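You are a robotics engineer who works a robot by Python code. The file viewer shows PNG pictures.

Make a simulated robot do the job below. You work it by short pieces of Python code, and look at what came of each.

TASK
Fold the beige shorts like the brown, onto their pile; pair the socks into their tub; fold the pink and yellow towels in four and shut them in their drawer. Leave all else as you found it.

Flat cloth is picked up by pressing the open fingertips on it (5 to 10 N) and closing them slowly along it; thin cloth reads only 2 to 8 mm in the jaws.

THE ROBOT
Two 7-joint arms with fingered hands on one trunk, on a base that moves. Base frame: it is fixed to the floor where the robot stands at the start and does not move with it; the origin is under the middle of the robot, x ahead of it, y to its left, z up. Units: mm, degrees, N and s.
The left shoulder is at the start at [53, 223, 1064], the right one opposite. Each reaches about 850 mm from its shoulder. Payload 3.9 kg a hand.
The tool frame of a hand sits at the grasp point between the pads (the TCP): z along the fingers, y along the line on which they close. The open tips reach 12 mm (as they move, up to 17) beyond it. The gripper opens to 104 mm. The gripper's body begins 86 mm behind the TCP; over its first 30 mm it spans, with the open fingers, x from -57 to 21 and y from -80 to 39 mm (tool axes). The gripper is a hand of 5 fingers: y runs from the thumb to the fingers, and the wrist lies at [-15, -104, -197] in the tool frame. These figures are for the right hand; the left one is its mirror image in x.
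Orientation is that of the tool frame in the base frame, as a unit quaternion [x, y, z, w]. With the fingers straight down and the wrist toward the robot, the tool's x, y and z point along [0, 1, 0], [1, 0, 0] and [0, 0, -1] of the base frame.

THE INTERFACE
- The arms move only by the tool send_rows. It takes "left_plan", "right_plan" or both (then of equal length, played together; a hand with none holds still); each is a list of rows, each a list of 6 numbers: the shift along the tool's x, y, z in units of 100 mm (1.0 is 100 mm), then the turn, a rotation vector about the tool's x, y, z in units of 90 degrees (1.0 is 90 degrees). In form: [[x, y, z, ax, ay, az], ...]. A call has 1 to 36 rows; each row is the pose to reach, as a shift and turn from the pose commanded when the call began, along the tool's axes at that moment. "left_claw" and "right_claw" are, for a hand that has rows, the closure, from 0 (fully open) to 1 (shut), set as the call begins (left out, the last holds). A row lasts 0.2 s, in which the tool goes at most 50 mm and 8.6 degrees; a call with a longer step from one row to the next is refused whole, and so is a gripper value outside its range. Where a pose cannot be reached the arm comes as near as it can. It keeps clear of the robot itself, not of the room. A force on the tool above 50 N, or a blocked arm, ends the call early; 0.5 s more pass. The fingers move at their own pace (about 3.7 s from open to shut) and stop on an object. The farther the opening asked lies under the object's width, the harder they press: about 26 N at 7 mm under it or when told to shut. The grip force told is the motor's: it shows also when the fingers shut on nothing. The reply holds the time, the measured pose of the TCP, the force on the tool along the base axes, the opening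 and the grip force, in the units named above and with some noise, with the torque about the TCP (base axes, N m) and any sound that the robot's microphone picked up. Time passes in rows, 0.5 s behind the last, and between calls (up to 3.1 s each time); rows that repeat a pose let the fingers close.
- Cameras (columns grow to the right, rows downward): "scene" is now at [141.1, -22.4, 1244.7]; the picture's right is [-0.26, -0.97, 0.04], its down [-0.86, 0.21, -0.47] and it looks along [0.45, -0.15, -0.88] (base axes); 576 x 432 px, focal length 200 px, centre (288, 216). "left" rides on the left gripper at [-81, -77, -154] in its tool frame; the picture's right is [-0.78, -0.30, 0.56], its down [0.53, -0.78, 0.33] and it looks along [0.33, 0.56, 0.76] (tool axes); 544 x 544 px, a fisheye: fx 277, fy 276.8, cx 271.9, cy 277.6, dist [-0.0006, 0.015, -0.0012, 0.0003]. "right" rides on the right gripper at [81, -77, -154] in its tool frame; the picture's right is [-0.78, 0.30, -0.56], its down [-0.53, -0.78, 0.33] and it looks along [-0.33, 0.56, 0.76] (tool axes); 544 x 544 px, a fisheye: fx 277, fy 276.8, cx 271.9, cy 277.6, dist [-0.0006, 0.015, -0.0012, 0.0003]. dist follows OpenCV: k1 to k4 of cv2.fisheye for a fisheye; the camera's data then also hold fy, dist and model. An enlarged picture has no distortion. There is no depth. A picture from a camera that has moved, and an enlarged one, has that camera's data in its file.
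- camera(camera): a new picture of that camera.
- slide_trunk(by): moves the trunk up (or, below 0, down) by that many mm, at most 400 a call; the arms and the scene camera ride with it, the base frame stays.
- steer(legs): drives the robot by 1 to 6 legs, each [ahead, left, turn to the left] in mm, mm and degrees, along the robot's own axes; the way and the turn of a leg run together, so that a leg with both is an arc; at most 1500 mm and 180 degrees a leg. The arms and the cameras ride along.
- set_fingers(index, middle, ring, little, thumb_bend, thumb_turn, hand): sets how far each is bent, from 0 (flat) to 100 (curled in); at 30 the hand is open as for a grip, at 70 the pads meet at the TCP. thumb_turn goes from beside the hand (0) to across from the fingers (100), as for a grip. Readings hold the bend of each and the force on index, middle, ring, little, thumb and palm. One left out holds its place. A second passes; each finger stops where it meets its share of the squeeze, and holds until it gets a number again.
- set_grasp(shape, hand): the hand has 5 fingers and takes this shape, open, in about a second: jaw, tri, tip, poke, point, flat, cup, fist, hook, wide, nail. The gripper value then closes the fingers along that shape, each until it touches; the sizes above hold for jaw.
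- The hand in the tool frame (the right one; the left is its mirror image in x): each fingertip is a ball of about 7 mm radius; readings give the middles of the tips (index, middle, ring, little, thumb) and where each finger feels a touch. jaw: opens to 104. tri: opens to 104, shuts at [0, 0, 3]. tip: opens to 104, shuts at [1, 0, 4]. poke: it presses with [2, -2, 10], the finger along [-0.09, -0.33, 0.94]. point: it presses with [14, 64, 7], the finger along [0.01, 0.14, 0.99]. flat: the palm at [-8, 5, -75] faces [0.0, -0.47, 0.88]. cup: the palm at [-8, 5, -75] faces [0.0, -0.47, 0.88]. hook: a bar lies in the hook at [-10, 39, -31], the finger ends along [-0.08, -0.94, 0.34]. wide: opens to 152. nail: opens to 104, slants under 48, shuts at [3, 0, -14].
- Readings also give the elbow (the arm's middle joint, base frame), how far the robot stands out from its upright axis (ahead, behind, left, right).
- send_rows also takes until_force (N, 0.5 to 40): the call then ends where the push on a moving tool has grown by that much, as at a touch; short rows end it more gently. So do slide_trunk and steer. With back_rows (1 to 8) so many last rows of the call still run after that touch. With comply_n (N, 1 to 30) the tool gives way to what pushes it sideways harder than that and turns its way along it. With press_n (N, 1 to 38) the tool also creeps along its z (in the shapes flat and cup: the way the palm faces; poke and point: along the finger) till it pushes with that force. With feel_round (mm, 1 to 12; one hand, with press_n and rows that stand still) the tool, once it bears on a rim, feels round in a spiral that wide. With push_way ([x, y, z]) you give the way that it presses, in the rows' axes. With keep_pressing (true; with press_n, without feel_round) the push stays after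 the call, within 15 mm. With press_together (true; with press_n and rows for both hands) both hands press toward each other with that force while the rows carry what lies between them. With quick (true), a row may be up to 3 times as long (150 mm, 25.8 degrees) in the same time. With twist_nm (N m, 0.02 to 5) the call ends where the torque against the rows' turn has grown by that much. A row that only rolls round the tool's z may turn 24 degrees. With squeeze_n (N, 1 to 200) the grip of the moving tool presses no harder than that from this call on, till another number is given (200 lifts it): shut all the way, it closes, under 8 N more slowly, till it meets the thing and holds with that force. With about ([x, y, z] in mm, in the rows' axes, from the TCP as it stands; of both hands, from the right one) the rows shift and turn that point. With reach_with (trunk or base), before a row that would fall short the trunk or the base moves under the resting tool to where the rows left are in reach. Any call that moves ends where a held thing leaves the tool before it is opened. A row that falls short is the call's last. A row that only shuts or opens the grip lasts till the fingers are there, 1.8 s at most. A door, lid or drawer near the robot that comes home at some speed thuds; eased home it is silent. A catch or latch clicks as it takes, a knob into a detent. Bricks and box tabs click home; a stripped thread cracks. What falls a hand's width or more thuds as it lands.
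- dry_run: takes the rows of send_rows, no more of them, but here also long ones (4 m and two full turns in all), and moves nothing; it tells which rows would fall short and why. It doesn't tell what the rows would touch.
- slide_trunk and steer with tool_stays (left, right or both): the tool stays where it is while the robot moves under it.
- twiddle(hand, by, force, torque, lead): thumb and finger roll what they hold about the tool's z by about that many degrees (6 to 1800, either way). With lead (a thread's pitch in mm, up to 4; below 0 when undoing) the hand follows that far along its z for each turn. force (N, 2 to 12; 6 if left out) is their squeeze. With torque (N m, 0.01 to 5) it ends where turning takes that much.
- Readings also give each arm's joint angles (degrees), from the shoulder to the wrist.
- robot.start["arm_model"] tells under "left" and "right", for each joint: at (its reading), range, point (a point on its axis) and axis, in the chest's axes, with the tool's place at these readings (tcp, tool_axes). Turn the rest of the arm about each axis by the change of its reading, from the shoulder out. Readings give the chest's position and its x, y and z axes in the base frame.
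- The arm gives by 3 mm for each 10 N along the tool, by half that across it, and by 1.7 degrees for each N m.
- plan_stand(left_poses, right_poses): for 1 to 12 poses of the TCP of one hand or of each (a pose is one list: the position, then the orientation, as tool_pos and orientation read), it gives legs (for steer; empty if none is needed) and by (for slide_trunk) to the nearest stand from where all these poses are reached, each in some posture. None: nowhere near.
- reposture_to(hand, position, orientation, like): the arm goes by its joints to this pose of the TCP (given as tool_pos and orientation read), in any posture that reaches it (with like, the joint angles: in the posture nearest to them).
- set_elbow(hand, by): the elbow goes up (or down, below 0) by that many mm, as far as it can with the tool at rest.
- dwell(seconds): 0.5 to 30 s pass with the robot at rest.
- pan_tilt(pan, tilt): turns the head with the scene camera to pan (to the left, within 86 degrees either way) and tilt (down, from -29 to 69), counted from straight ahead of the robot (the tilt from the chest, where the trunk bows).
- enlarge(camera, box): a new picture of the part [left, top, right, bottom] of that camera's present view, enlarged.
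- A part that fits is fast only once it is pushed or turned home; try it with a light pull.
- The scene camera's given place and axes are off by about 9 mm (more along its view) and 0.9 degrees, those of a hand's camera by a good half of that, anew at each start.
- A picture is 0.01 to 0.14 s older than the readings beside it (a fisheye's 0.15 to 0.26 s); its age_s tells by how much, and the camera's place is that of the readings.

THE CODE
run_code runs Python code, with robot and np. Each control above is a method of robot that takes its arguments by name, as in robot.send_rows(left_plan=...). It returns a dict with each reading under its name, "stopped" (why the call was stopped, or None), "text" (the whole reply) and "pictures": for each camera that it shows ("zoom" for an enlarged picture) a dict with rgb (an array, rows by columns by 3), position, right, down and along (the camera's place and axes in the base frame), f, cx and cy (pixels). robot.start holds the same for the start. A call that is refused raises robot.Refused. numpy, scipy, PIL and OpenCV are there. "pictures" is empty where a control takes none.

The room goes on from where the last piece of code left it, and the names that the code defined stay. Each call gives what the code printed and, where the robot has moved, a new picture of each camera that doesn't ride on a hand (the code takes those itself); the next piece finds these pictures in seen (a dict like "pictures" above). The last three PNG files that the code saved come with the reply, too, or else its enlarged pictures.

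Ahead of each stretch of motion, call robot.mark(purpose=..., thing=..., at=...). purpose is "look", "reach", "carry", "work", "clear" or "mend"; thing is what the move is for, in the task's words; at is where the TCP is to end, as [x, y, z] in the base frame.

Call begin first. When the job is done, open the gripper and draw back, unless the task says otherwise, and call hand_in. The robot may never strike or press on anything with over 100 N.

Request:
begin()

```text
The code runs in /workdir/runs/start0.
time: 0.0
left_tool_pos: [544.3, 125.3, 927.0]
left_orientation: [0.707, 0.707, -0.001, -0.001]
left_wrist_force: [0.0, 0.0, 0.0]
left_moment: [0.0, 0.0, 0.0]
left_finger_gap: 103.6
left_grip_force: 0.1
left_shape: jaw
left_bend: [30.0, 30.0, 30.0, 30.0, 30.0, 97.0]
left_finger forces: [0.0, 0.0, 0.0, 0.0, 0.0, 0.0]
left_fingertips: [[-5.6, 57.8, 2.7], [11.8, 59.0, 3.9], [28.2, 60.2, 0.1], [43.6, 57.2, -18.9], [0.3, -59.0, 2.0]]
left_joint angles: [84.7, 34.9, -60.8, 108.9, 50.7, -97.6, 60.5]
left_elbow: [326.0, 396.0, 1006.0]
right_tool_pos: [418.4, -345.5, 843.0]
right_orientation: [0.707, 0.707, -0.001, 0.0]
right_wrist_force: [0.0, 0.0, 0.0]
right_moment: [0.0, 0.0, 0.0]
right_finger_gap: 103.7
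right_grip_force: 0.3
right_shape: jaw
right_bend: [30.0, 30.0, 30.0, 30.0, 30.0, 97.0]
right_finger forces: [0.1, 0.1, 0.1, 0.1, 0.1, 0.0]
right_fingertips: [[6.2, 58.1, 3.4], [-11.1, 58.9, 4.0], [-28.2, 58.8, 0.4], [-43.5, 56.3, -19.0], [-0.1, -59.6, 2.4]]
right_joint angles: [12.1, 79.2, -2.6, 131.8, -122.7, 70.6, -135.5]
right_elbow: [77.0, -545.0, 1003.0]
trunk travel left (down, up): [-187.0, 205.0]
robot x, y, heading: [-1.2, -2.3, 0.1]
stands out: [620.0, 420.0, 470.0, 620.0]
chest position: [14.7, -1.1, 1069.3]
chest axes: [[0.9886, 0.0002, -0.1506], [0.0, 1.0, 0.001], [0.1506, -0.001, 0.9886]]
head pan, tilt: [-15.0, 53.4]
at 0 s; pictures: scene
```

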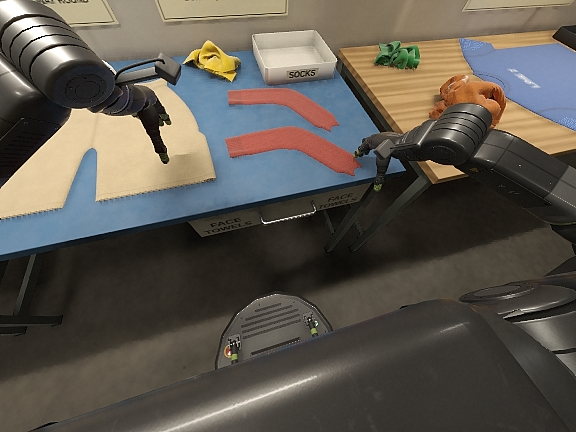

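```python
import json, os
from PIL import Image
print(os.getcwd())
print(robot.start.keys())
for k,v in robot.start.items():
    if k not in('pictures',): print(k, str(v)[:1800])
def save(p,name,s=1):
    im=Image.fromarray(np.asarray(p['rgb']).astype(np.uint8))
    if s!=1: im=im.resize((int(im.width*s),int(im.height*s)),Image.LANCZOS)
    im.save(name)
S0=robot.start['pictures']['scene']
print({k:v for k,v in S0.items() if k!='rgb'})
save(S0,'s.png',2)
L=robot.camera(camera='left')['pictures']['left']; save(L,'l.png',1.6)
R=robot.camera(camera='right')['pictures']['right']; save(R,'r.png',1.6)
print({k:v for k,v in L.items() if k!='rgb'})
```

```text
/workdir/runs/start0
dict_keys(['stopped', 'text', 'time', 'left_tool_pos', 'left_orientation', 'left_wrist_force', 'left_moment', 'left_finger_gap', 'left_grip_force', 'left_shape', 'left_bend', 'left_finger forces', 'left_fingertips', 'left_joint angles', 'left_elbow', 'right_tool_pos', 'right_orientation', 'right_wrist_force', 'right_moment', 'right_finger_gap', 'right_grip_force', 'right_shape', 'right_bend', 'right_finger forces', 'right_fingertips', 'right_joint angles', 'right_elbow', 'trunk travel left (down, up)', 'robot x, y, heading', 'stands out', 'chest position', 'chest axes', 'head pan, tilt', 'pictures', 'arm_model'])
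stopped None
text time: 0.0
left_tool_pos: [544.3, 125.3, 927.0]
left_orientation: [0.707, 0.707, -0.001, -0.001]
left_wrist_force: [0.0, 0.0, 0.0]
left_moment: [0.0, 0.0, 0.0]
left_finger_gap: 103.6
left_grip_force: 0.1
left_shape: jaw
left_bend: [30.0, 30.0, 30.0, 30.0, 30.0, 97.0]
left_finger forces: [0.0, 0.0, 0.0, 0.0, 0.0, 0.0]
left_fingertips: [[-5.6, 57.8, 2.7], [11.8, 59.0, 3.9], [28.2, 60.2, 0.1], [43.6, 57.2, -18.9], [0.3, -59.0, 2.0]]
left_joint angles: [84.7, 34.9, -60.8, 108.9, 50.7, -97.6, 60.5]
left_elbow: [326.0, 396.0, 1006.0]
right_tool_pos: [418.4, -345.5, 843.0]
right_orientation: [0.707, 0.707, -0.001, 0.0]
right_wrist_force: [0.0, 0.0, 0.0]
right_moment: [0.0, 0.0, 0.0]
right_finger_gap: 103.7
right_grip_force: 0.3
right_shape: jaw
right_bend: [30.0, 30.0, 30.0, 30.0, 30.0, 97.0]
right_finger forces: [0.1, 0.1, 0.1, 0.1, 0.1, 0.0]
right_fingertips: [[6.2, 58.1, 3.4], [-11.1, 58.9, 4.0], [-28.2, 58.8, 0.4], [-43.5, 56.3, -19.0], [-0.1, -59.6, 2.4]]
right_joint angles: [12.1, 79.2, -2.6, 131.8, -122.7, 70.6, -135.5]
right_elbow: [77.0, -545.0, 1003.0]
trunk travel left (down, up): [-187.0, 205.0]
robot x, y, heading: [-1.2, -2.3, 0.1]
stands out: [620.0, 420.0, 470.0, 620.0]
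chest position: [14.7, -1.1, 1069.3]
chest axes: [[0.9886, 0.0002, -0.1506], [0.0, 1.0, 0.001], [0.1506, -0.001, 0.9886]]
head pan, tilt: [-15.0, 53.4]
time 0.0
left_tool_pos [544.3, 125.3, 927.0]
left_orientation [0.707, 0.707, -0.001, -0.001]
left_wrist_force [0.0, 0.0, 0.0]
left_moment [0.0, 0.0, 0.0]
left_finger_gap 103.6
left_grip_force 0.1
left_shape jaw
left_bend [30.0, 30.0, 30.0, 30.0, 30.0, 97.0]
left_finger forces [0.0, 0.0, 0.0, 0.0, 0.0, 0.0]
left_fingertips [[-5.6, 57.8, 2.7], [11.8, 59.0, 3.9], [28.2, 60.2, 0.1], [43.6, 57.2, -18.9], [0.3, -59.0, 2.0]]
left_joint angles [84.7, 34.9, -60.8, 108.9, 50.7, -97.6, 60.5]
left_elbow [326.0, 396.0, 1006.0]
right_tool_pos [418.4, -345.5, 843.0]
right_orientation [0.707, 0.707, -0.001, 0.0]
right_wrist_force [0.0, 0.0, 0.0]
right_moment [0.0, 0.0, 0.0]
right_finger_gap 103.7
right_grip_force 0.3
right_shape jaw
right_bend [30.0, 30.0, 30.0, 30.0, 30.0, 97.0]
right_finger forces [0.1, 0.1, 0.1, 0.1, 0.1, 0.0]
right_fingertips [[6.2, 58.1, 3.4], [-11.1, 58.9, 4.0], [-28.2, 58.8, 0.4], [-43.5, 56.3, -19.0], [-0.1, -59.6, 2.4]]
right_joint angles [12.1, 79.2, -2.6, 131.8, -122.7, 70.6, -135.5]
right_elbow [77.0, -545.0, 1003.0]
trunk travel left (down, up) [-187.0, 205.0]
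robot x, y, heading [-1.2, -2.3, 0.1]
stands out [620.0, 420.0, 470.0, 620.0]
chest position [14.7, -1.1, 1069.3]
chest axes [[0.9886, 0.0002, -0.1506], [0.0, 1.0, 0.001], [0.1506, -0.001, 0.9886]]
head pan, tilt [-15.0, 53.4]
arm_model {'left': {'at': [84.65, 34.87, -60.78, 108.94, 50.68, -97.56, 60.55], 'range': [[-66.0, 170.0], [-23.0, 147.0], [-147.0, 147.0], [2.0, 144.0], [-164.0, 164.0], [-115.0, 115.0], [-172.0, 172.0]], 'point': [[38.6, 154.7, 0.3], [38.6, 224.2, 0.2], [118.9, 280.3, -7.2], [317.1, 397.1, -15.8], [360.0, 319.8, 28.3], [410.8, 142.5, 119.2], [450.2, 142.4, 80.7]], 'axis': [[-0.0002, -1.0, 0.001], [0.0919, 0.001, 0.9958], [-0.817, -0.5715, 0.076], [0.1976, -0.4014, -0.8943], [-0.2472, 0.8624, -0.4417], [-0.6087, -0.4929, -0.6217], [-0.7149, 0.0008, 0.6993]], 'slides': [False, False, False, False, False, False, False], 'tcp': [543.7, 127.2, -60.1], 'tool_axes': [[-0.0004, 1.0, -0.0016], [0.9887, 0.0007, 0.1501], [0.1501, -0.0015, -0.9887]]}, 'right': {'at': [12.12, 79.23, -2.65, 131.83, -122.71, 70.56, -135.45], 'range': [[-66.0, 170.0], [-23.0, 147.0], [-147.0, 147.0], [2.0, 144.0], [-164.0, 164.0], [-115.0, 115.0], [-172.0, 172.0]], 'point': [[38.6, -152.4, 0.6], [38.5, -221.9, 0.7], [42.4, -318.5, -17.2], [71.1, -543.7, -55.5], [153.4, -494.2, -32.2], [299.1, -358.1, 18.2], [338.4, -358.2, -20.3]], 'axis': [[-0.0002, -1.0, 0.001], [-0.9774, -0.0001, -0.2112], [0.0393, -0.9826, -0.1816], [-0.1621, -0.1856, 0.9692], [0.7085, 0.6617, 0.2453], [-0.4903, 0.7116, -0.5032], [0.7144, -0.0026, -0.6997]], 'slides': [False, False, False, False, False, False, False], 'tcp': [431.9, -343.7, -161.3], 'tool_axes': [[0.0008, 1.0, -0.0029], [0.9888, -0.0003, 0.1494], [0.1494, -0.003, -0.9888]]}}
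{'position': array([ 141.1,  -22.4, 1244.7]), 'right': array([-0.2559, -0.966 ,  0.038 ]), 'down': array([-0.8564,  0.2083, -0.4725]), 'along': array([ 0.4485, -0.1534, -0.8805]), 'f': 199.5, 'cx': 288.0, 'cy': 216.0, 'age_s': 0.036}
{'position': array([ 467.6,   43.7, 1081.9]), 'right': array([-0.2966, -0.7766, -0.5559]), 'down': array([-0.7781,  0.534 , -0.3307]), 'along': array([ 0.5537,  0.3344, -0.7626]), 'f': 277.0, 'cx': 271.9, 'cy': 277.6, 'fy': 276.8, 'dist': array([-0.0006,  0.015 , -0.0012,  0.0003]), 'model': 'fisheye', 'age_s': 0.206}
at 0 s; pictures: s.png, l.png, r.png
```

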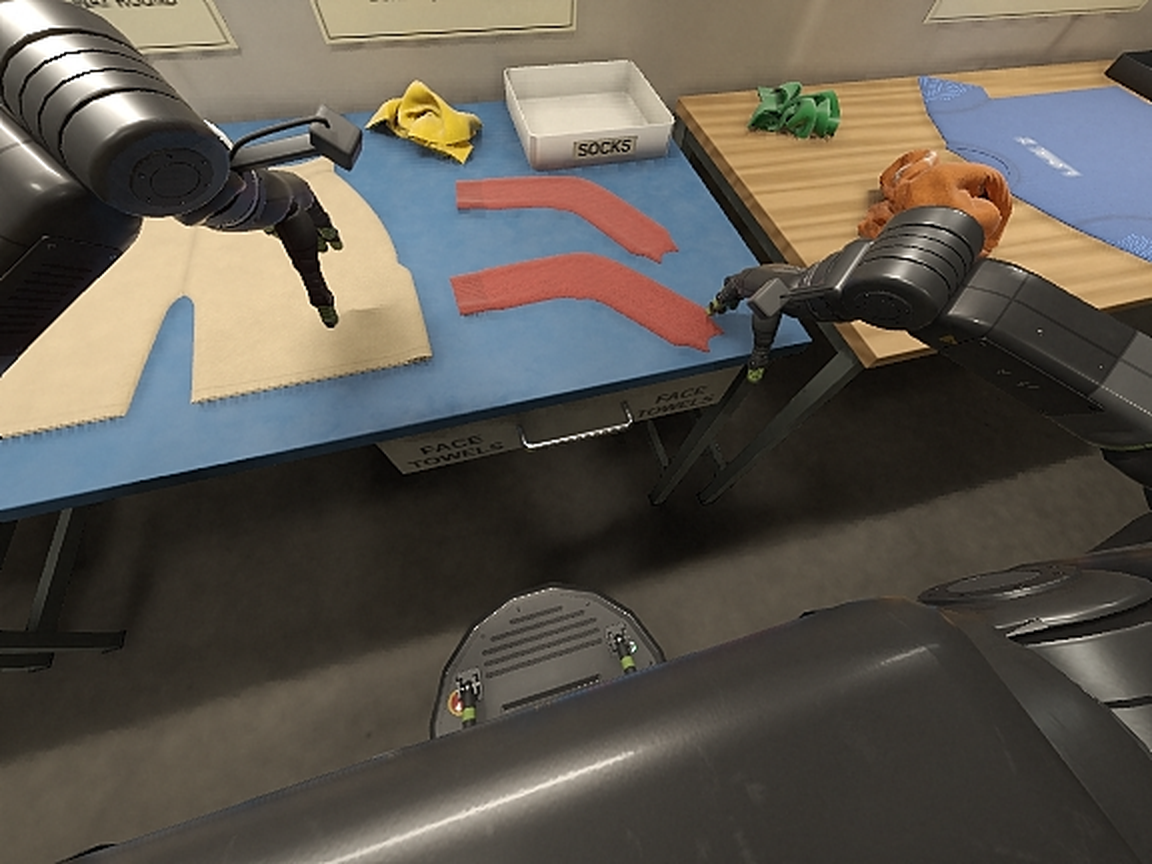

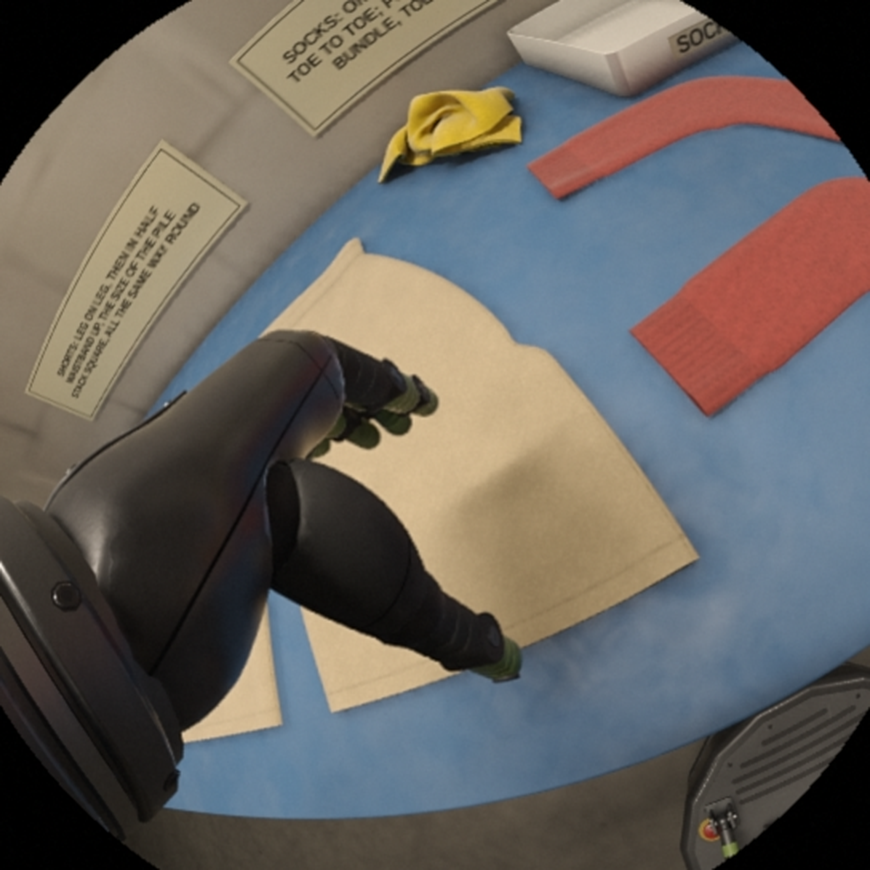

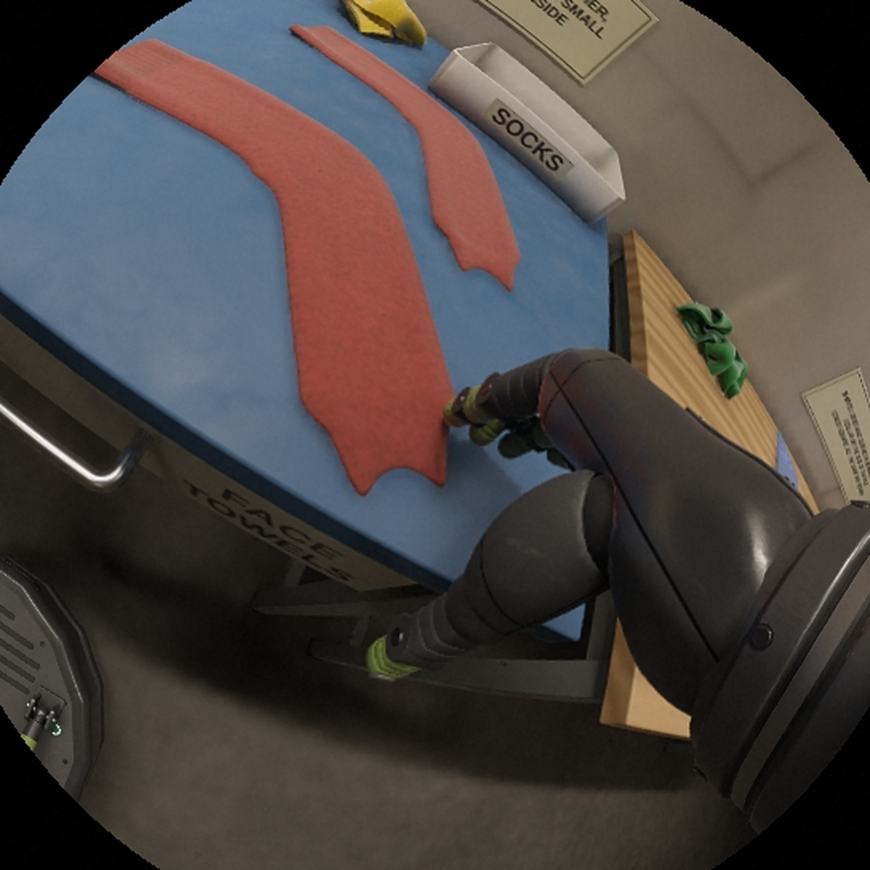

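```python
robot.mark(purpose="look", thing="instruction cards and table", at=[544,125,927])
r=robot.pan_tilt(pan=5,tilt=25)
print(r['text'][-400:])
p=robot.camera(camera='scene')['pictures']['scene']; S1=p
save(p,'s1.png',2)
print({k:v for k,v in p.items() if k!='rgb'})
```

```text
[-0.1, -59.6, 2.4]]
right_joint angles: [12.2, 79.3, -2.7, 131.7, -122.5, 70.6, -135.5]
right_elbow: [77.0, -545.0, 1003.0]
trunk travel left (down, up): [-187.0, 205.0]
robot x, y, heading: [-1.2, -2.3, 0.1]
stands out: [620.0, 420.0, 470.0, 620.0]
chest position: [14.7, -1.1, 1069.3]
chest axes: [[0.9886, 0.0002, -0.1506], [0.0, 1.0, 0.001], [0.1506, -0.001, 0.9886]]
head pan, tilt: [5.0, 25.1]
{'position': array([ 172.6,    7.8, 1287.1]), 'right': array([ 0.0869, -0.9961, -0.0143]), 'down': array([-0.5544, -0.0364, -0.8314]), 'along': array([ 0.8277,  0.0801, -0.5554]), 'f': 199.5, 'cx': 288.0, 'cy': 216.0, 'age_s': 0.032}
at 1 s; pictures: scene, s1.png
```

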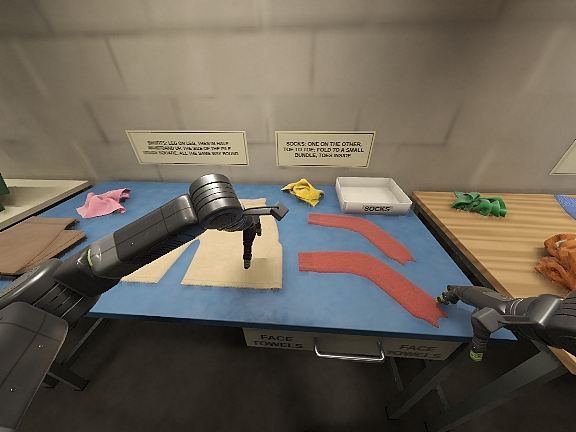

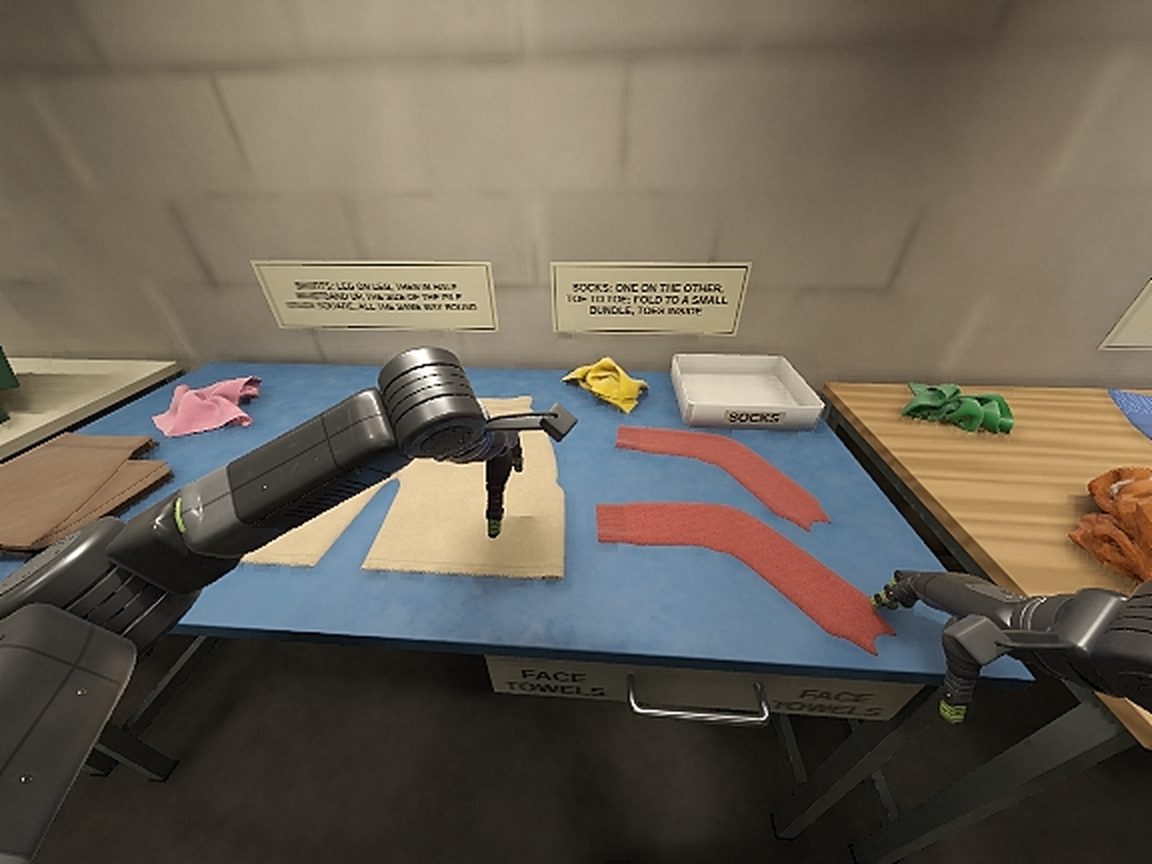

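```python
def zoom(cam,box,name=None):
    p=robot.enlarge(camera=cam,box=list(box))['pictures']['zoom']
    if name: save(p,name)
    return p
z=zoom('scene',[120,110,260,185],'z1.png')
z=zoom('scene',[260,110,400,185],'z2.png')
zb1=zoom('scene',[0,170,160,290],'z3.png')
print({k:v for k,v in zb1.items() if k!='rgb'}, zb1['rgb'].shape)
```

```text
{'position': array([ 172.6,    7.8, 1287.1]), 'right': array([ 0.0869, -0.9961, -0.0143]), 'down': array([-0.5544, -0.0364, -0.8314]), 'along': array([ 0.8277,  0.0801, -0.5554]), 'f': 718.1, 'cx': 1036.8, 'cy': 165.6, 'age_s': 0.032} (432, 576, 3)
at 1 s; pictures: z1.png, z2.png, z3.png
```

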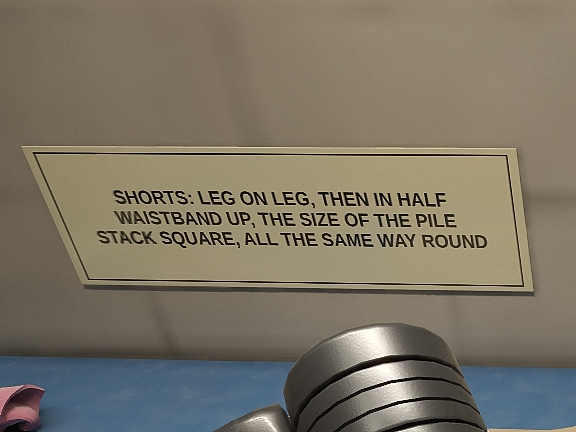

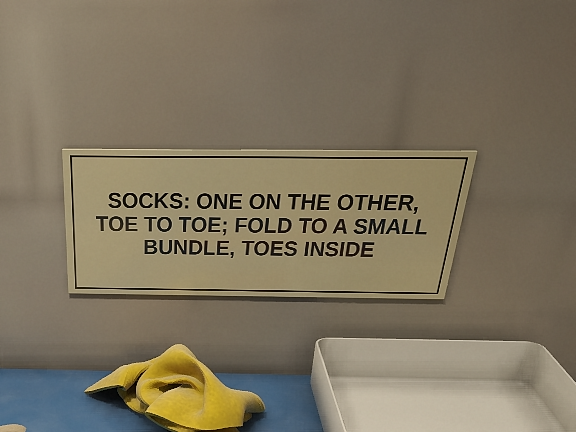

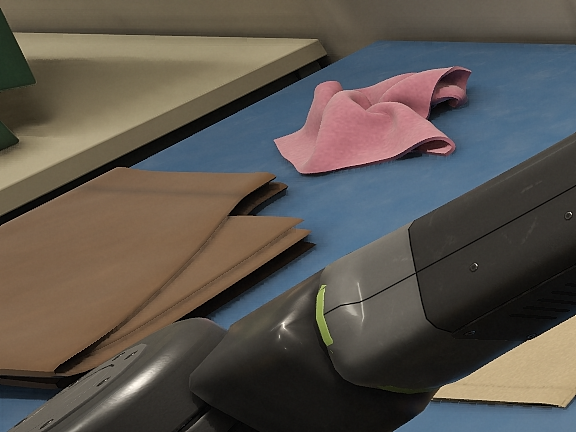

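```python
zr=zoom('right',[480,200,544,340],'z1.png')
robot.mark(purpose="look", thing="brown shorts pile", at=[544,125,927])
r=robot.pan_tilt(pan=48,tilt=30)
p=robot.camera(camera='scene')['pictures']['scene']; S2=p
save(p,'s2.png',2)
print({k:v for k,v in p.items() if k!='rgb'})
```

```text
{'position': array([ 136.4,   74. , 1283.7]), 'right': array([ 0.7333, -0.6706, -0.1124]), 'down': array([-0.4623, -0.3705, -0.8056]), 'along': array([ 0.4986,  0.6427, -0.5817]), 'f': 199.5, 'cx': 288.0, 'cy': 216.0, 'age_s': 0.032}
at 3 s; pictures: scene, z1.png, s2.png
```

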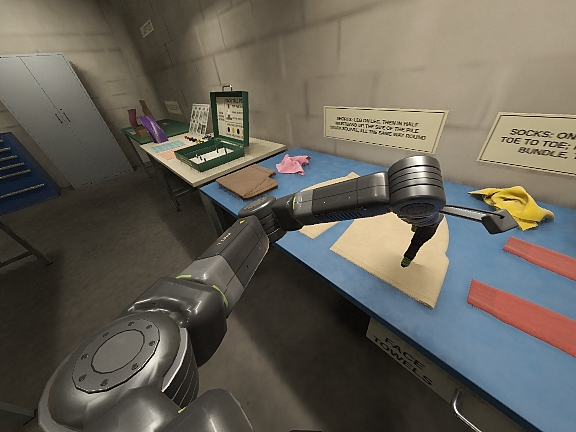

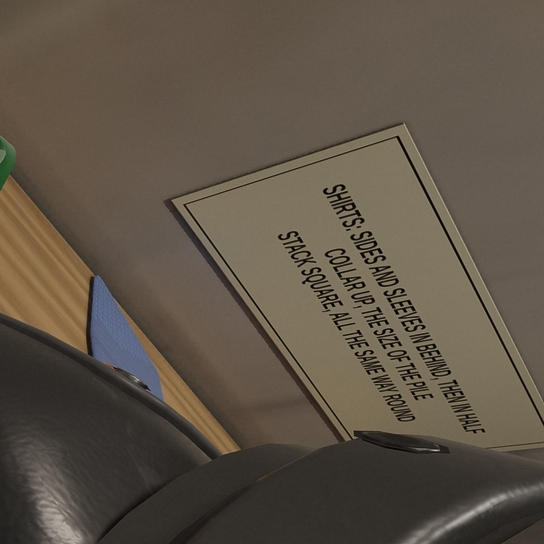

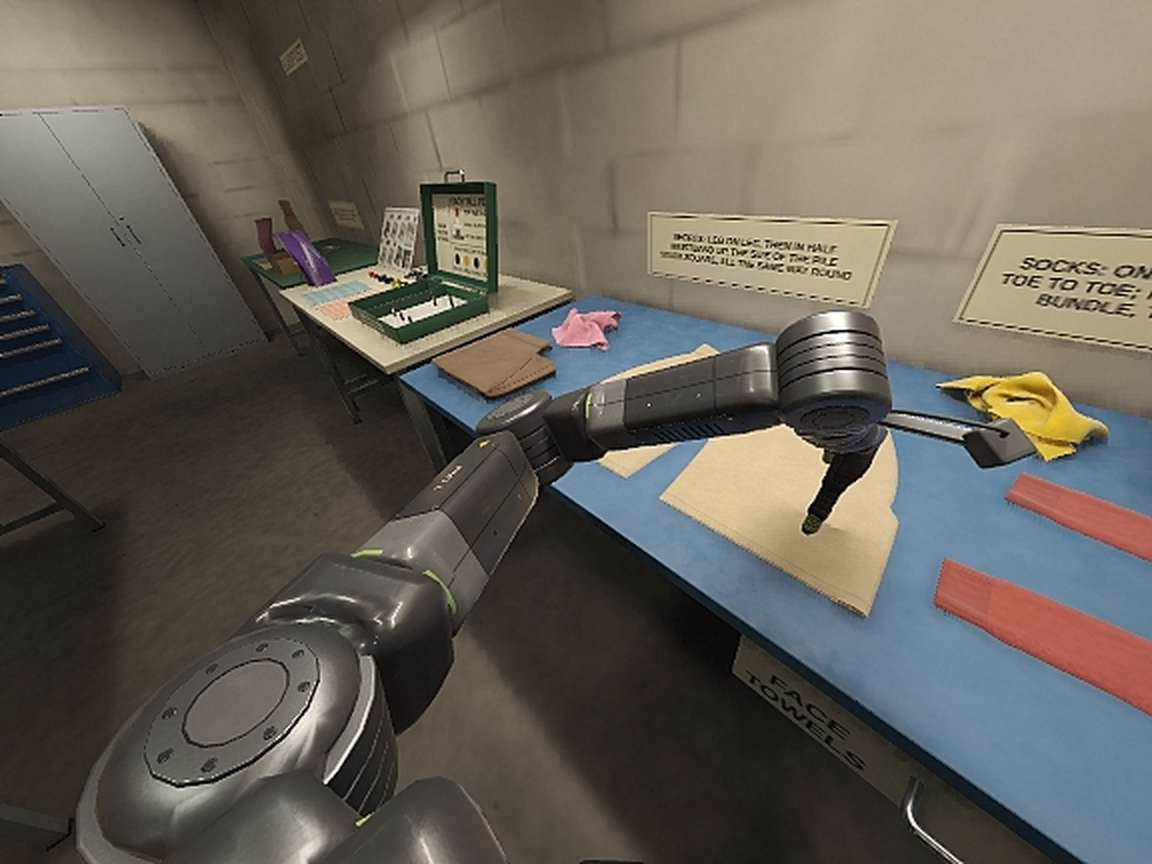

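```python
import cv2
zb2=zoom('scene',[205,145,300,210]); save(zb2,'z1.png',2)
def ray(p,u,v):
    x=(u-p['cx'])/p['f']; y=(v-p['cy'])/p.get('fy',p['f'])
    if p.get('model')=='fisheye':
        td=np.hypot(x,y); k=p['dist']; th=td
        for _ in range(20):
            f=th*(1+k[0]*th**2+k[1]*th**4+k[2]*th**6+k[3]*th**8)-td
            df=1+3*k[0]*th**2+5*k[1]*th**4+7*k[2]*th**6+9*k[3]*th**8
            th-=f/df
        s=np.sin(th)/max(td,1e-9)
        d=np.array([x*s,y*s,np.cos(th)])
    else: d=np.array([x,y,1.0])
    d=d[0]*np.array(p['right'])+d[1]*np.array(p['down'])+d[2]*np.array(p['along'])
    return np.array(p['position'],float), d/np.linalg.norm(d)
def proj(p,P):
    P=np.asarray(P,float)-np.array(p['position'])
    x=P@np.array(p['right']); y=P@np.array(p['down']); z=P@np.array(p['along'])
    if p.get('model')=='fisheye':
        r=np.hypot(x,y); th=np.arctan2(r,z); k=p['dist']
        td=th*(1+k[0]*th**2+k[1]*th**4+k[2]*th**6+k[3]*th**8)
        s=td/np.maximum(r,1e-9)
        return np.stack([p['cx']+p['f']*x*s,p['cy']+p['fy']*y*s],-1)
    z=np.where(z<1,1,z)
    return np.stack([p['cx']+p['f']*x/z,p['cy']+p['f']*y/z],-1)
def onz(p,u,v,z):
    o,d=ray(p,u,v); return o+d*(z-o[2])/d[2]
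def tri(*obs):
    A=np.zeros((3,3)); b=np.zeros(3); rs=[]
    for p,u,v in obs:
        o,d=ray(p,u,v); M=np.eye(3)-np.outer(d,d); A+=M; b+=M@o; rs.append((o,M))
    X=np.linalg.solve(A,b)
    return X.round(1),[round(float(np.linalg.norm(M@(X-o))),1) for o,M in rs]
print('hem corner',tri((S0,432/2,356/2),(S1,564/2,577/2),(L,699/1.6,559/1.6)))
print('hem inner',tri((S0,192/2,403/2),(S1,361/2,569/2),(L,332/1.6,712/1.6)))
print('sock cuff near',tri((S0,461/2,316/2),(L,709/1.6,416/1.6)))
print('sock cuff far',tri((S0,450/2,279/2),(L,631/1.6,331/1.6)))
print('toe',tri((S0,708/2,351/2),(S1,877/2,655/2),(R,364/1.6,494/1.6)))
print('toe2',tri((S0,659/2,262/2),(S1,807/2,530/2),(R,465/1.6,270/1.6)))
print('cuff2',tri((L,529/1.6,166/1.6),(R,325/1.6,26/1.6),(S0,456/2,181/2)))
```

```text
hem corner (array([485. ,  48.4, 856.7]), [5.6, 8.0, 12.8])
hem inner (array([497. , 336.1, 824.9]), [3.5, 5.7, 8.7])
sock cuff near (array([540.7,   2.6, 860.9]), [9.5, 9.5])
sock cuff far (array([602.4,   8.6, 869.8]), [9.4, 9.4])
toe (array([ 444. , -320.1,  800.3]), [6.1, 4.2, 10.3])
toe2 (array([ 654.1, -321.2,  791.4]), [0.4, 2.5, 2.1])
cuff2 (array([847.1, -33.4, 841.5]), [14.3, 11.2, 16.9])
at 3 s; pictures: z1.png
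```

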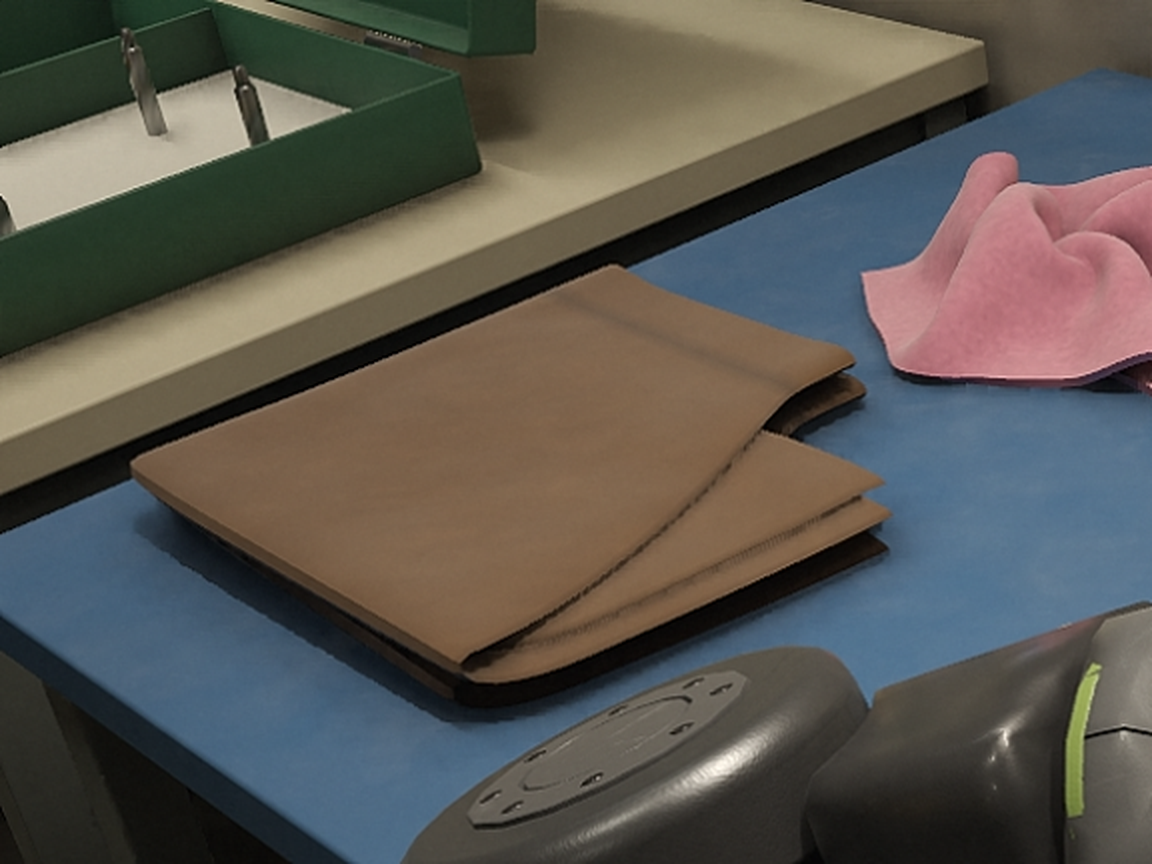

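```python
from scipy.spatial.transform import Rotation as Rot
from PIL import ImageDraw
def tips(st,h):
    Rm=Rot.from_quat(st[h+'_orientation']).as_matrix()
    return np.array(st[h+'_tool_pos'])+np.array(st[h+'_fingertips'])@Rm.T
def draw(p,pts,name,s=2,crop=None,col=(255,0,255)):
    im=Image.fromarray(np.asarray(p['rgb']).astype(np.uint8)); im=im.resize((int(im.width*s),int(im.height*s)),Image.LANCZOS)
    d=ImageDraw.Draw(im)
    for P in pts:
        u,v=proj(p,P)*s
        d.ellipse([u-3,v-3,u+3,v+3],outline=col)
    if crop: im=im.crop([int(c*s) for c in crop])
    im.save(name)
st=robot.start
T=np.vstack([tips(st,'left'),tips(st,'right')])
draw(S0,T,'a.png',4,[130,90,420,220])
draw(L,T[:5],'b.png',2)
draw(R,T[5:],'c.png',2)
```

```text
at 3 s; pictures: a.png, b.png, c.png
```

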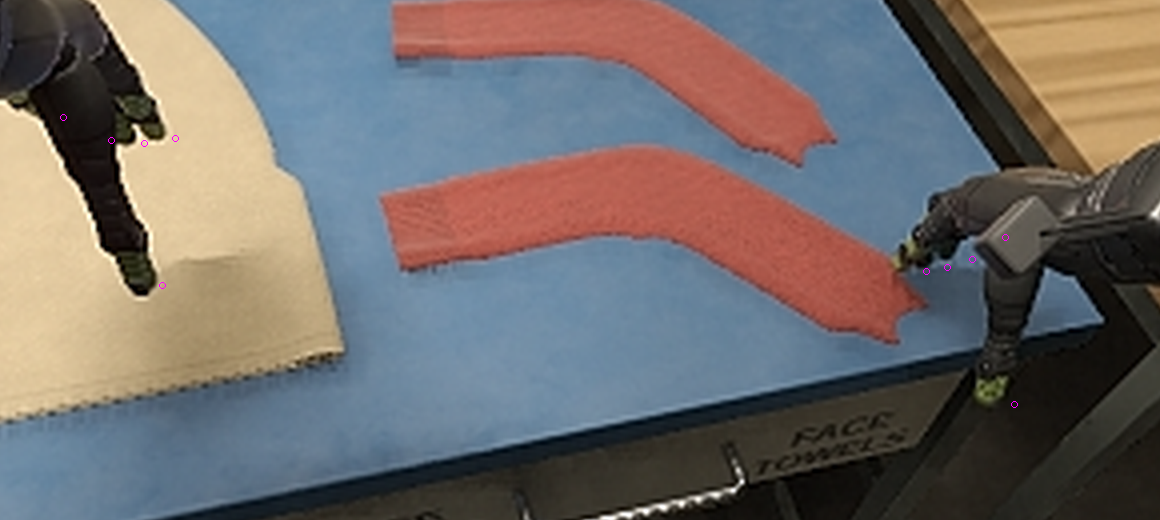

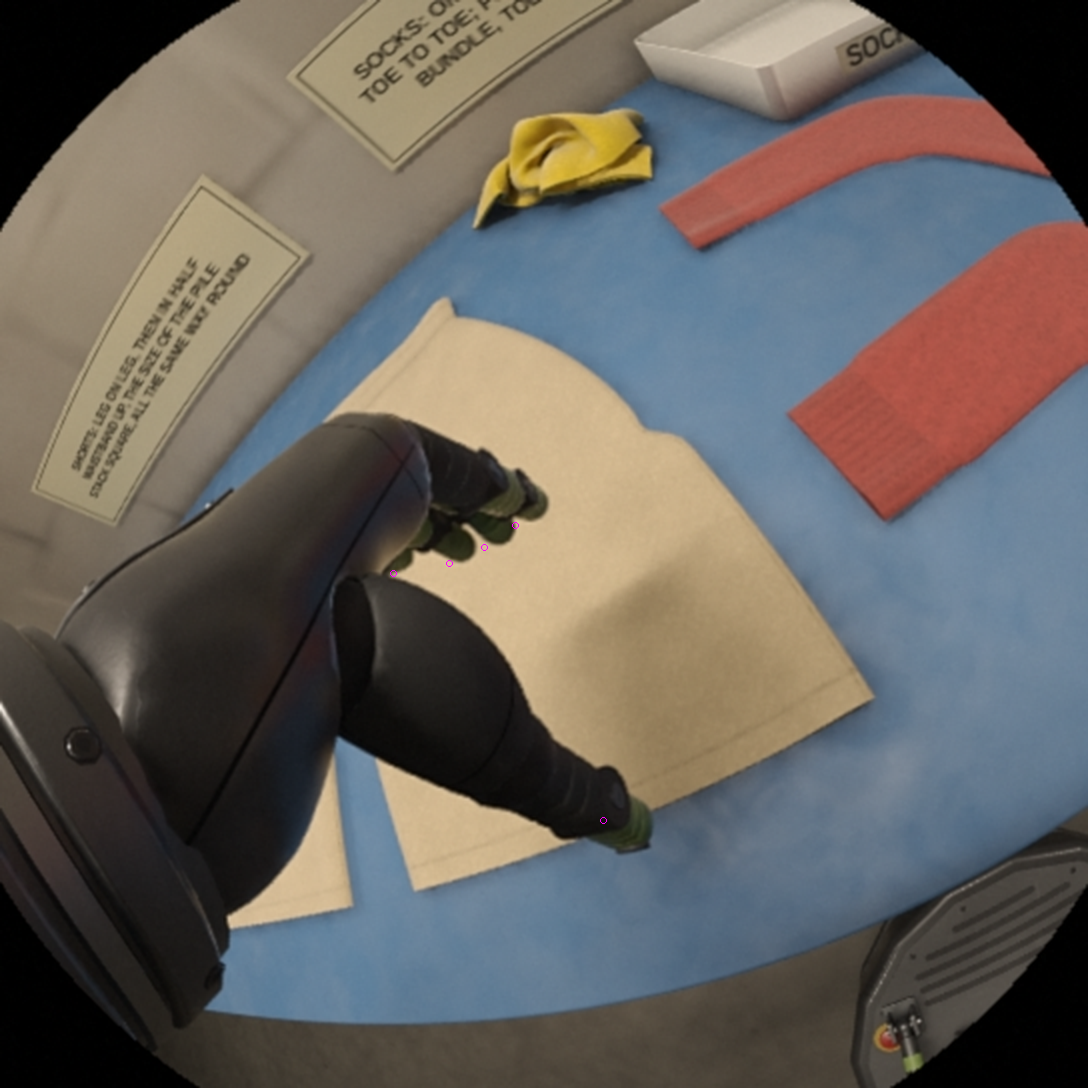

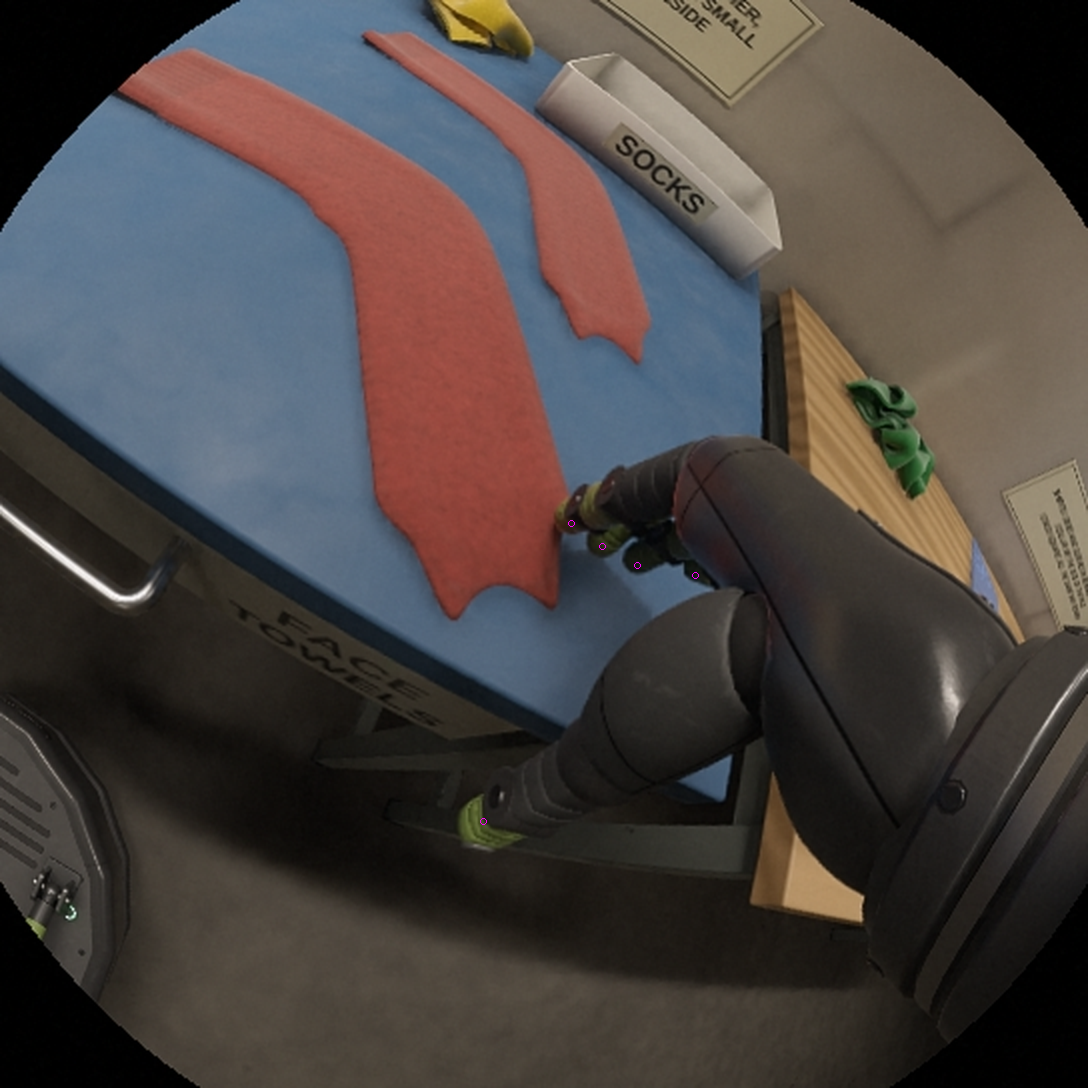

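```python
from scipy.optimize import least_squares
for p,c in((S0,'scene'),(S1,'scene'),(S2,'scene'),(L,'left'),(R,'right'),(zb1,'scene'),(zb2,'scene')): p['cam']=c
CAL={'scene':np.zeros(6),'left':np.zeros(6),'right':np.zeros(6)}
def cor(p,cal=None):
    c=(cal or CAL)[p['cam']]
    q=dict(p); M=np.array([p['right'],p['down'],p['along']],float).T
    M2=M@Rot.from_rotvec(np.radians(c[:3])).as_matrix()
    q['position']=np.array(p['position'])+M@c[3:]
    q['right'],q['down'],q['along']=M2.T
    return q
OBS={'A':[(S0,432,356),(S1,564,577),(S2,869,616),(L,875,698)],
'B':[(S0,192,403),(S1,361,569),(S2,660,498),(L,415,891)],
'C':[(S0,126,415),(S1,316,566),(S2,627,478),(L,353,906)],
'D':[(S0,461,316),(S1,598,541),(S2,934,602),(L,888,520)],
'E':[(S0,450,279),(S1,596,505),(S2,945,558),(L,788,413)],
'F':[(S0,456,209),(S1,616,447),(S2,1005,497),(L,699,249),(R,362,35)],
'G':[(S0,456,181),(S1,616,427),(S2,1023,473),(L,660,207)],
'H':[(S0,708,351),(S1,877,655),(R,455,619)],
'I':[(S0,723,333),(S1,895,633),(R,555,608)],
'J':[(S0,659,262),(S1,807,530),(R,581,338)],
'K':[(S0,678,250),(S1,831,522),(R,640,363)],
'W':[(S1,531,397),(L,446,297)],
'T':[(S0,812,340),(S1,1033,680),(R,726,800)]}
OBS={k:[(p,u/2,v/2) for p,u,v in o] for k,o in OBS.items()}
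FREE={'card1':[(S0,329/2,43/2),(S1,553/2,333/2),(L,394/2,171/2),(S2,953/2,321/2)],
'card2':[(S0,238/2,48/2),(S1,498/2,332/2),(L,312/2,257/2),(S2,869/2,308/2)],
'card3':[(S0,576/2,30/2),(S1,738/2,336/2),(R,729/2,105/2)]}
KN=[(S0,165,159.5,T[4]),(S0,168.3,122,T[0]),(S0,377.5,188,T[9]),(S0,355.8,155.5,T[5]),
(S1,494/2,529/2,T[4]),(S1,953/2,714/2,T[9]),(S2,811/2,524/2,T[4]),
(L,531/2,505/2,T[0]),(L,497/2,528/2,T[1]),(L,457/2,545/2,T[2]),(L,627/2,822/2,T[4]),
(R,572/2,519/2,T[5]),(R,603/2,541/2,T[6]),(R,640/2,558/2,T[7]),(R,485/2,822/2,T[9])]
def BA(zfix=None):
    keys=list(OBS); fk=list(FREE)
    x0=np.r_[np.zeros(18),800,np.ravel([onz(*OBS[k][0],800)[:2] for k in keys]),np.ravel([tri(*FREE[k])[0] for k in fk])]
    def res(x):
        cal={'scene':x[:6],'left':x[6:12],'right':x[12:18]}; r=[]
        for i,k in enumerate(keys):
            P=np.r_[x[19+2*i:21+2*i],x[18]+(0 if k=='T' else 3)]
            for p,u,v in OBS[k]: r+=list((proj(cor(p,cal),P)-[u,v])/0.8)
        o=19+2*len(keys)
        for i,k in enumerate(fk):
            for p,u,v in FREE[k]: r+=list((proj(cor(p,cal),x[o+3*i:o+3*i+3])-[u,v])/0.8)
        for p,u,v,P in KN: r+=list((proj(cor(p,cal),P)-[u,v])/(1.0 if p['cam']=='scene' else 2.5))
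        r+=list(x[:3]/0.9)+list(x[3:6]/9)+list(x[6:9]/.6)+list(x[9:12]/6)+list(x[12:15]/.6)+list(x[15:18]/6)
        if zfix: r.append((x[18]-zfix)/0.5)
        return np.array(r)
    s=least_squares(res,x0,loss='soft_l1')
    x=s.x
    print(x[:18].reshape(3,6).round(2),'z',x[18],'rms',np.sqrt(np.mean(s.fun**2)), 'max',np.abs(s.fun).max())
    for i,k in enumerate(keys): print(k,x[19+2*i:21+2*i].round(0),end='; ')
    print(x[19+2*len(keys):].round(0))
    CAL.update({'scene':x[:6],'left':x[6:12],'right':x[12:18]})
    return x[18]
ZT=BA()
```

```text
[[-0.68  0.78  0.27  5.96  1.14 -6.08]
 [-0.37 -0.73 -0.39 -3.3   5.67 14.75]
 [ 0.13  0.24  0.52 -2.3   1.63  3.21]] z 821.6921213478287 rms 0.5949212000889923 max 2.4584836063506654
A [496.  47.]; B [494. 327.]; C [494. 395.]; D [560.   1.]; E [639.   8.]; F [796. -25.]; G [871. -33.]; H [ 421. -315.]; I [ 447. -351.]; J [ 603. -314.]; K [ 623. -354.]; W [986. 172.]; T [ 407. -473.]; [1154.  135.  921. 1157.  280.  919. 1141. -321.  924.]
at 3 s; pictures: none, as the robot has not moved
```

```python
def ortho(p,xr,yr,z,s=1.0,grid=50,name=None,raw=False):
    q=cor(p)
    H=int((xr[1]-xr[0])*s); W=int((yr[1]-yr[0])*s)
    X=xr[1]-(np.arange(H)+.5)/s; Y=yr[1]-(np.arange(W)+.5)/s
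    P=np.stack(np.broadcast_arrays(X[:,None],Y[None,:],z),-1).astype(float)
    uv=proj(q,P)-0.5
    im=cv2.remap(np.asarray(p['rgb']).astype(np.uint8),uv[...,0].astype(np.float32),uv[...,1].astype(np.float32),cv2.INTER_CUBIC)
    if raw: return im
    return gridim(im,xr,yr,s,grid,name)
def gridim(im,xr,yr,s,grid,name):
    im=Image.fromarray(im); d=ImageDraw.Draw(im,'RGBA'); W,H=im.size
    if grid:
        for x in range(int(np.ceil(xr[0]/grid))*grid,int(xr[1])+1,grid):
            v=(xr[1]-x)*s; d.line([0,v,W,v],fill=(255,255,255,90 if x%100==0 else 40)); d.text((2,v-11),str(x),fill=(255,255,0,255))
        for y in range(int(np.ceil(yr[0]/grid))*grid,int(yr[1])+1,grid):
            u=(yr[1]-y)*s; d.line([u,0,u,H],fill=(255,255,255,90 if y%100==0 else 40)); d.text((u+2,2),str(y),fill=(255,255,0,255))
    if name: im.save(name)
    return im
ortho(S1,(330,1200),(-560,1300),ZT,0.8,100,'a.png')
ortho(zb2,(380,1000),(700,1350),ZT+25,1.5,50,'b.png')
ortho(L,(380,1200),(-300,600),ZT,1.1,50,'c.png')
```

```text
at 3 s; pictures: a.png, b.png, c.png
```

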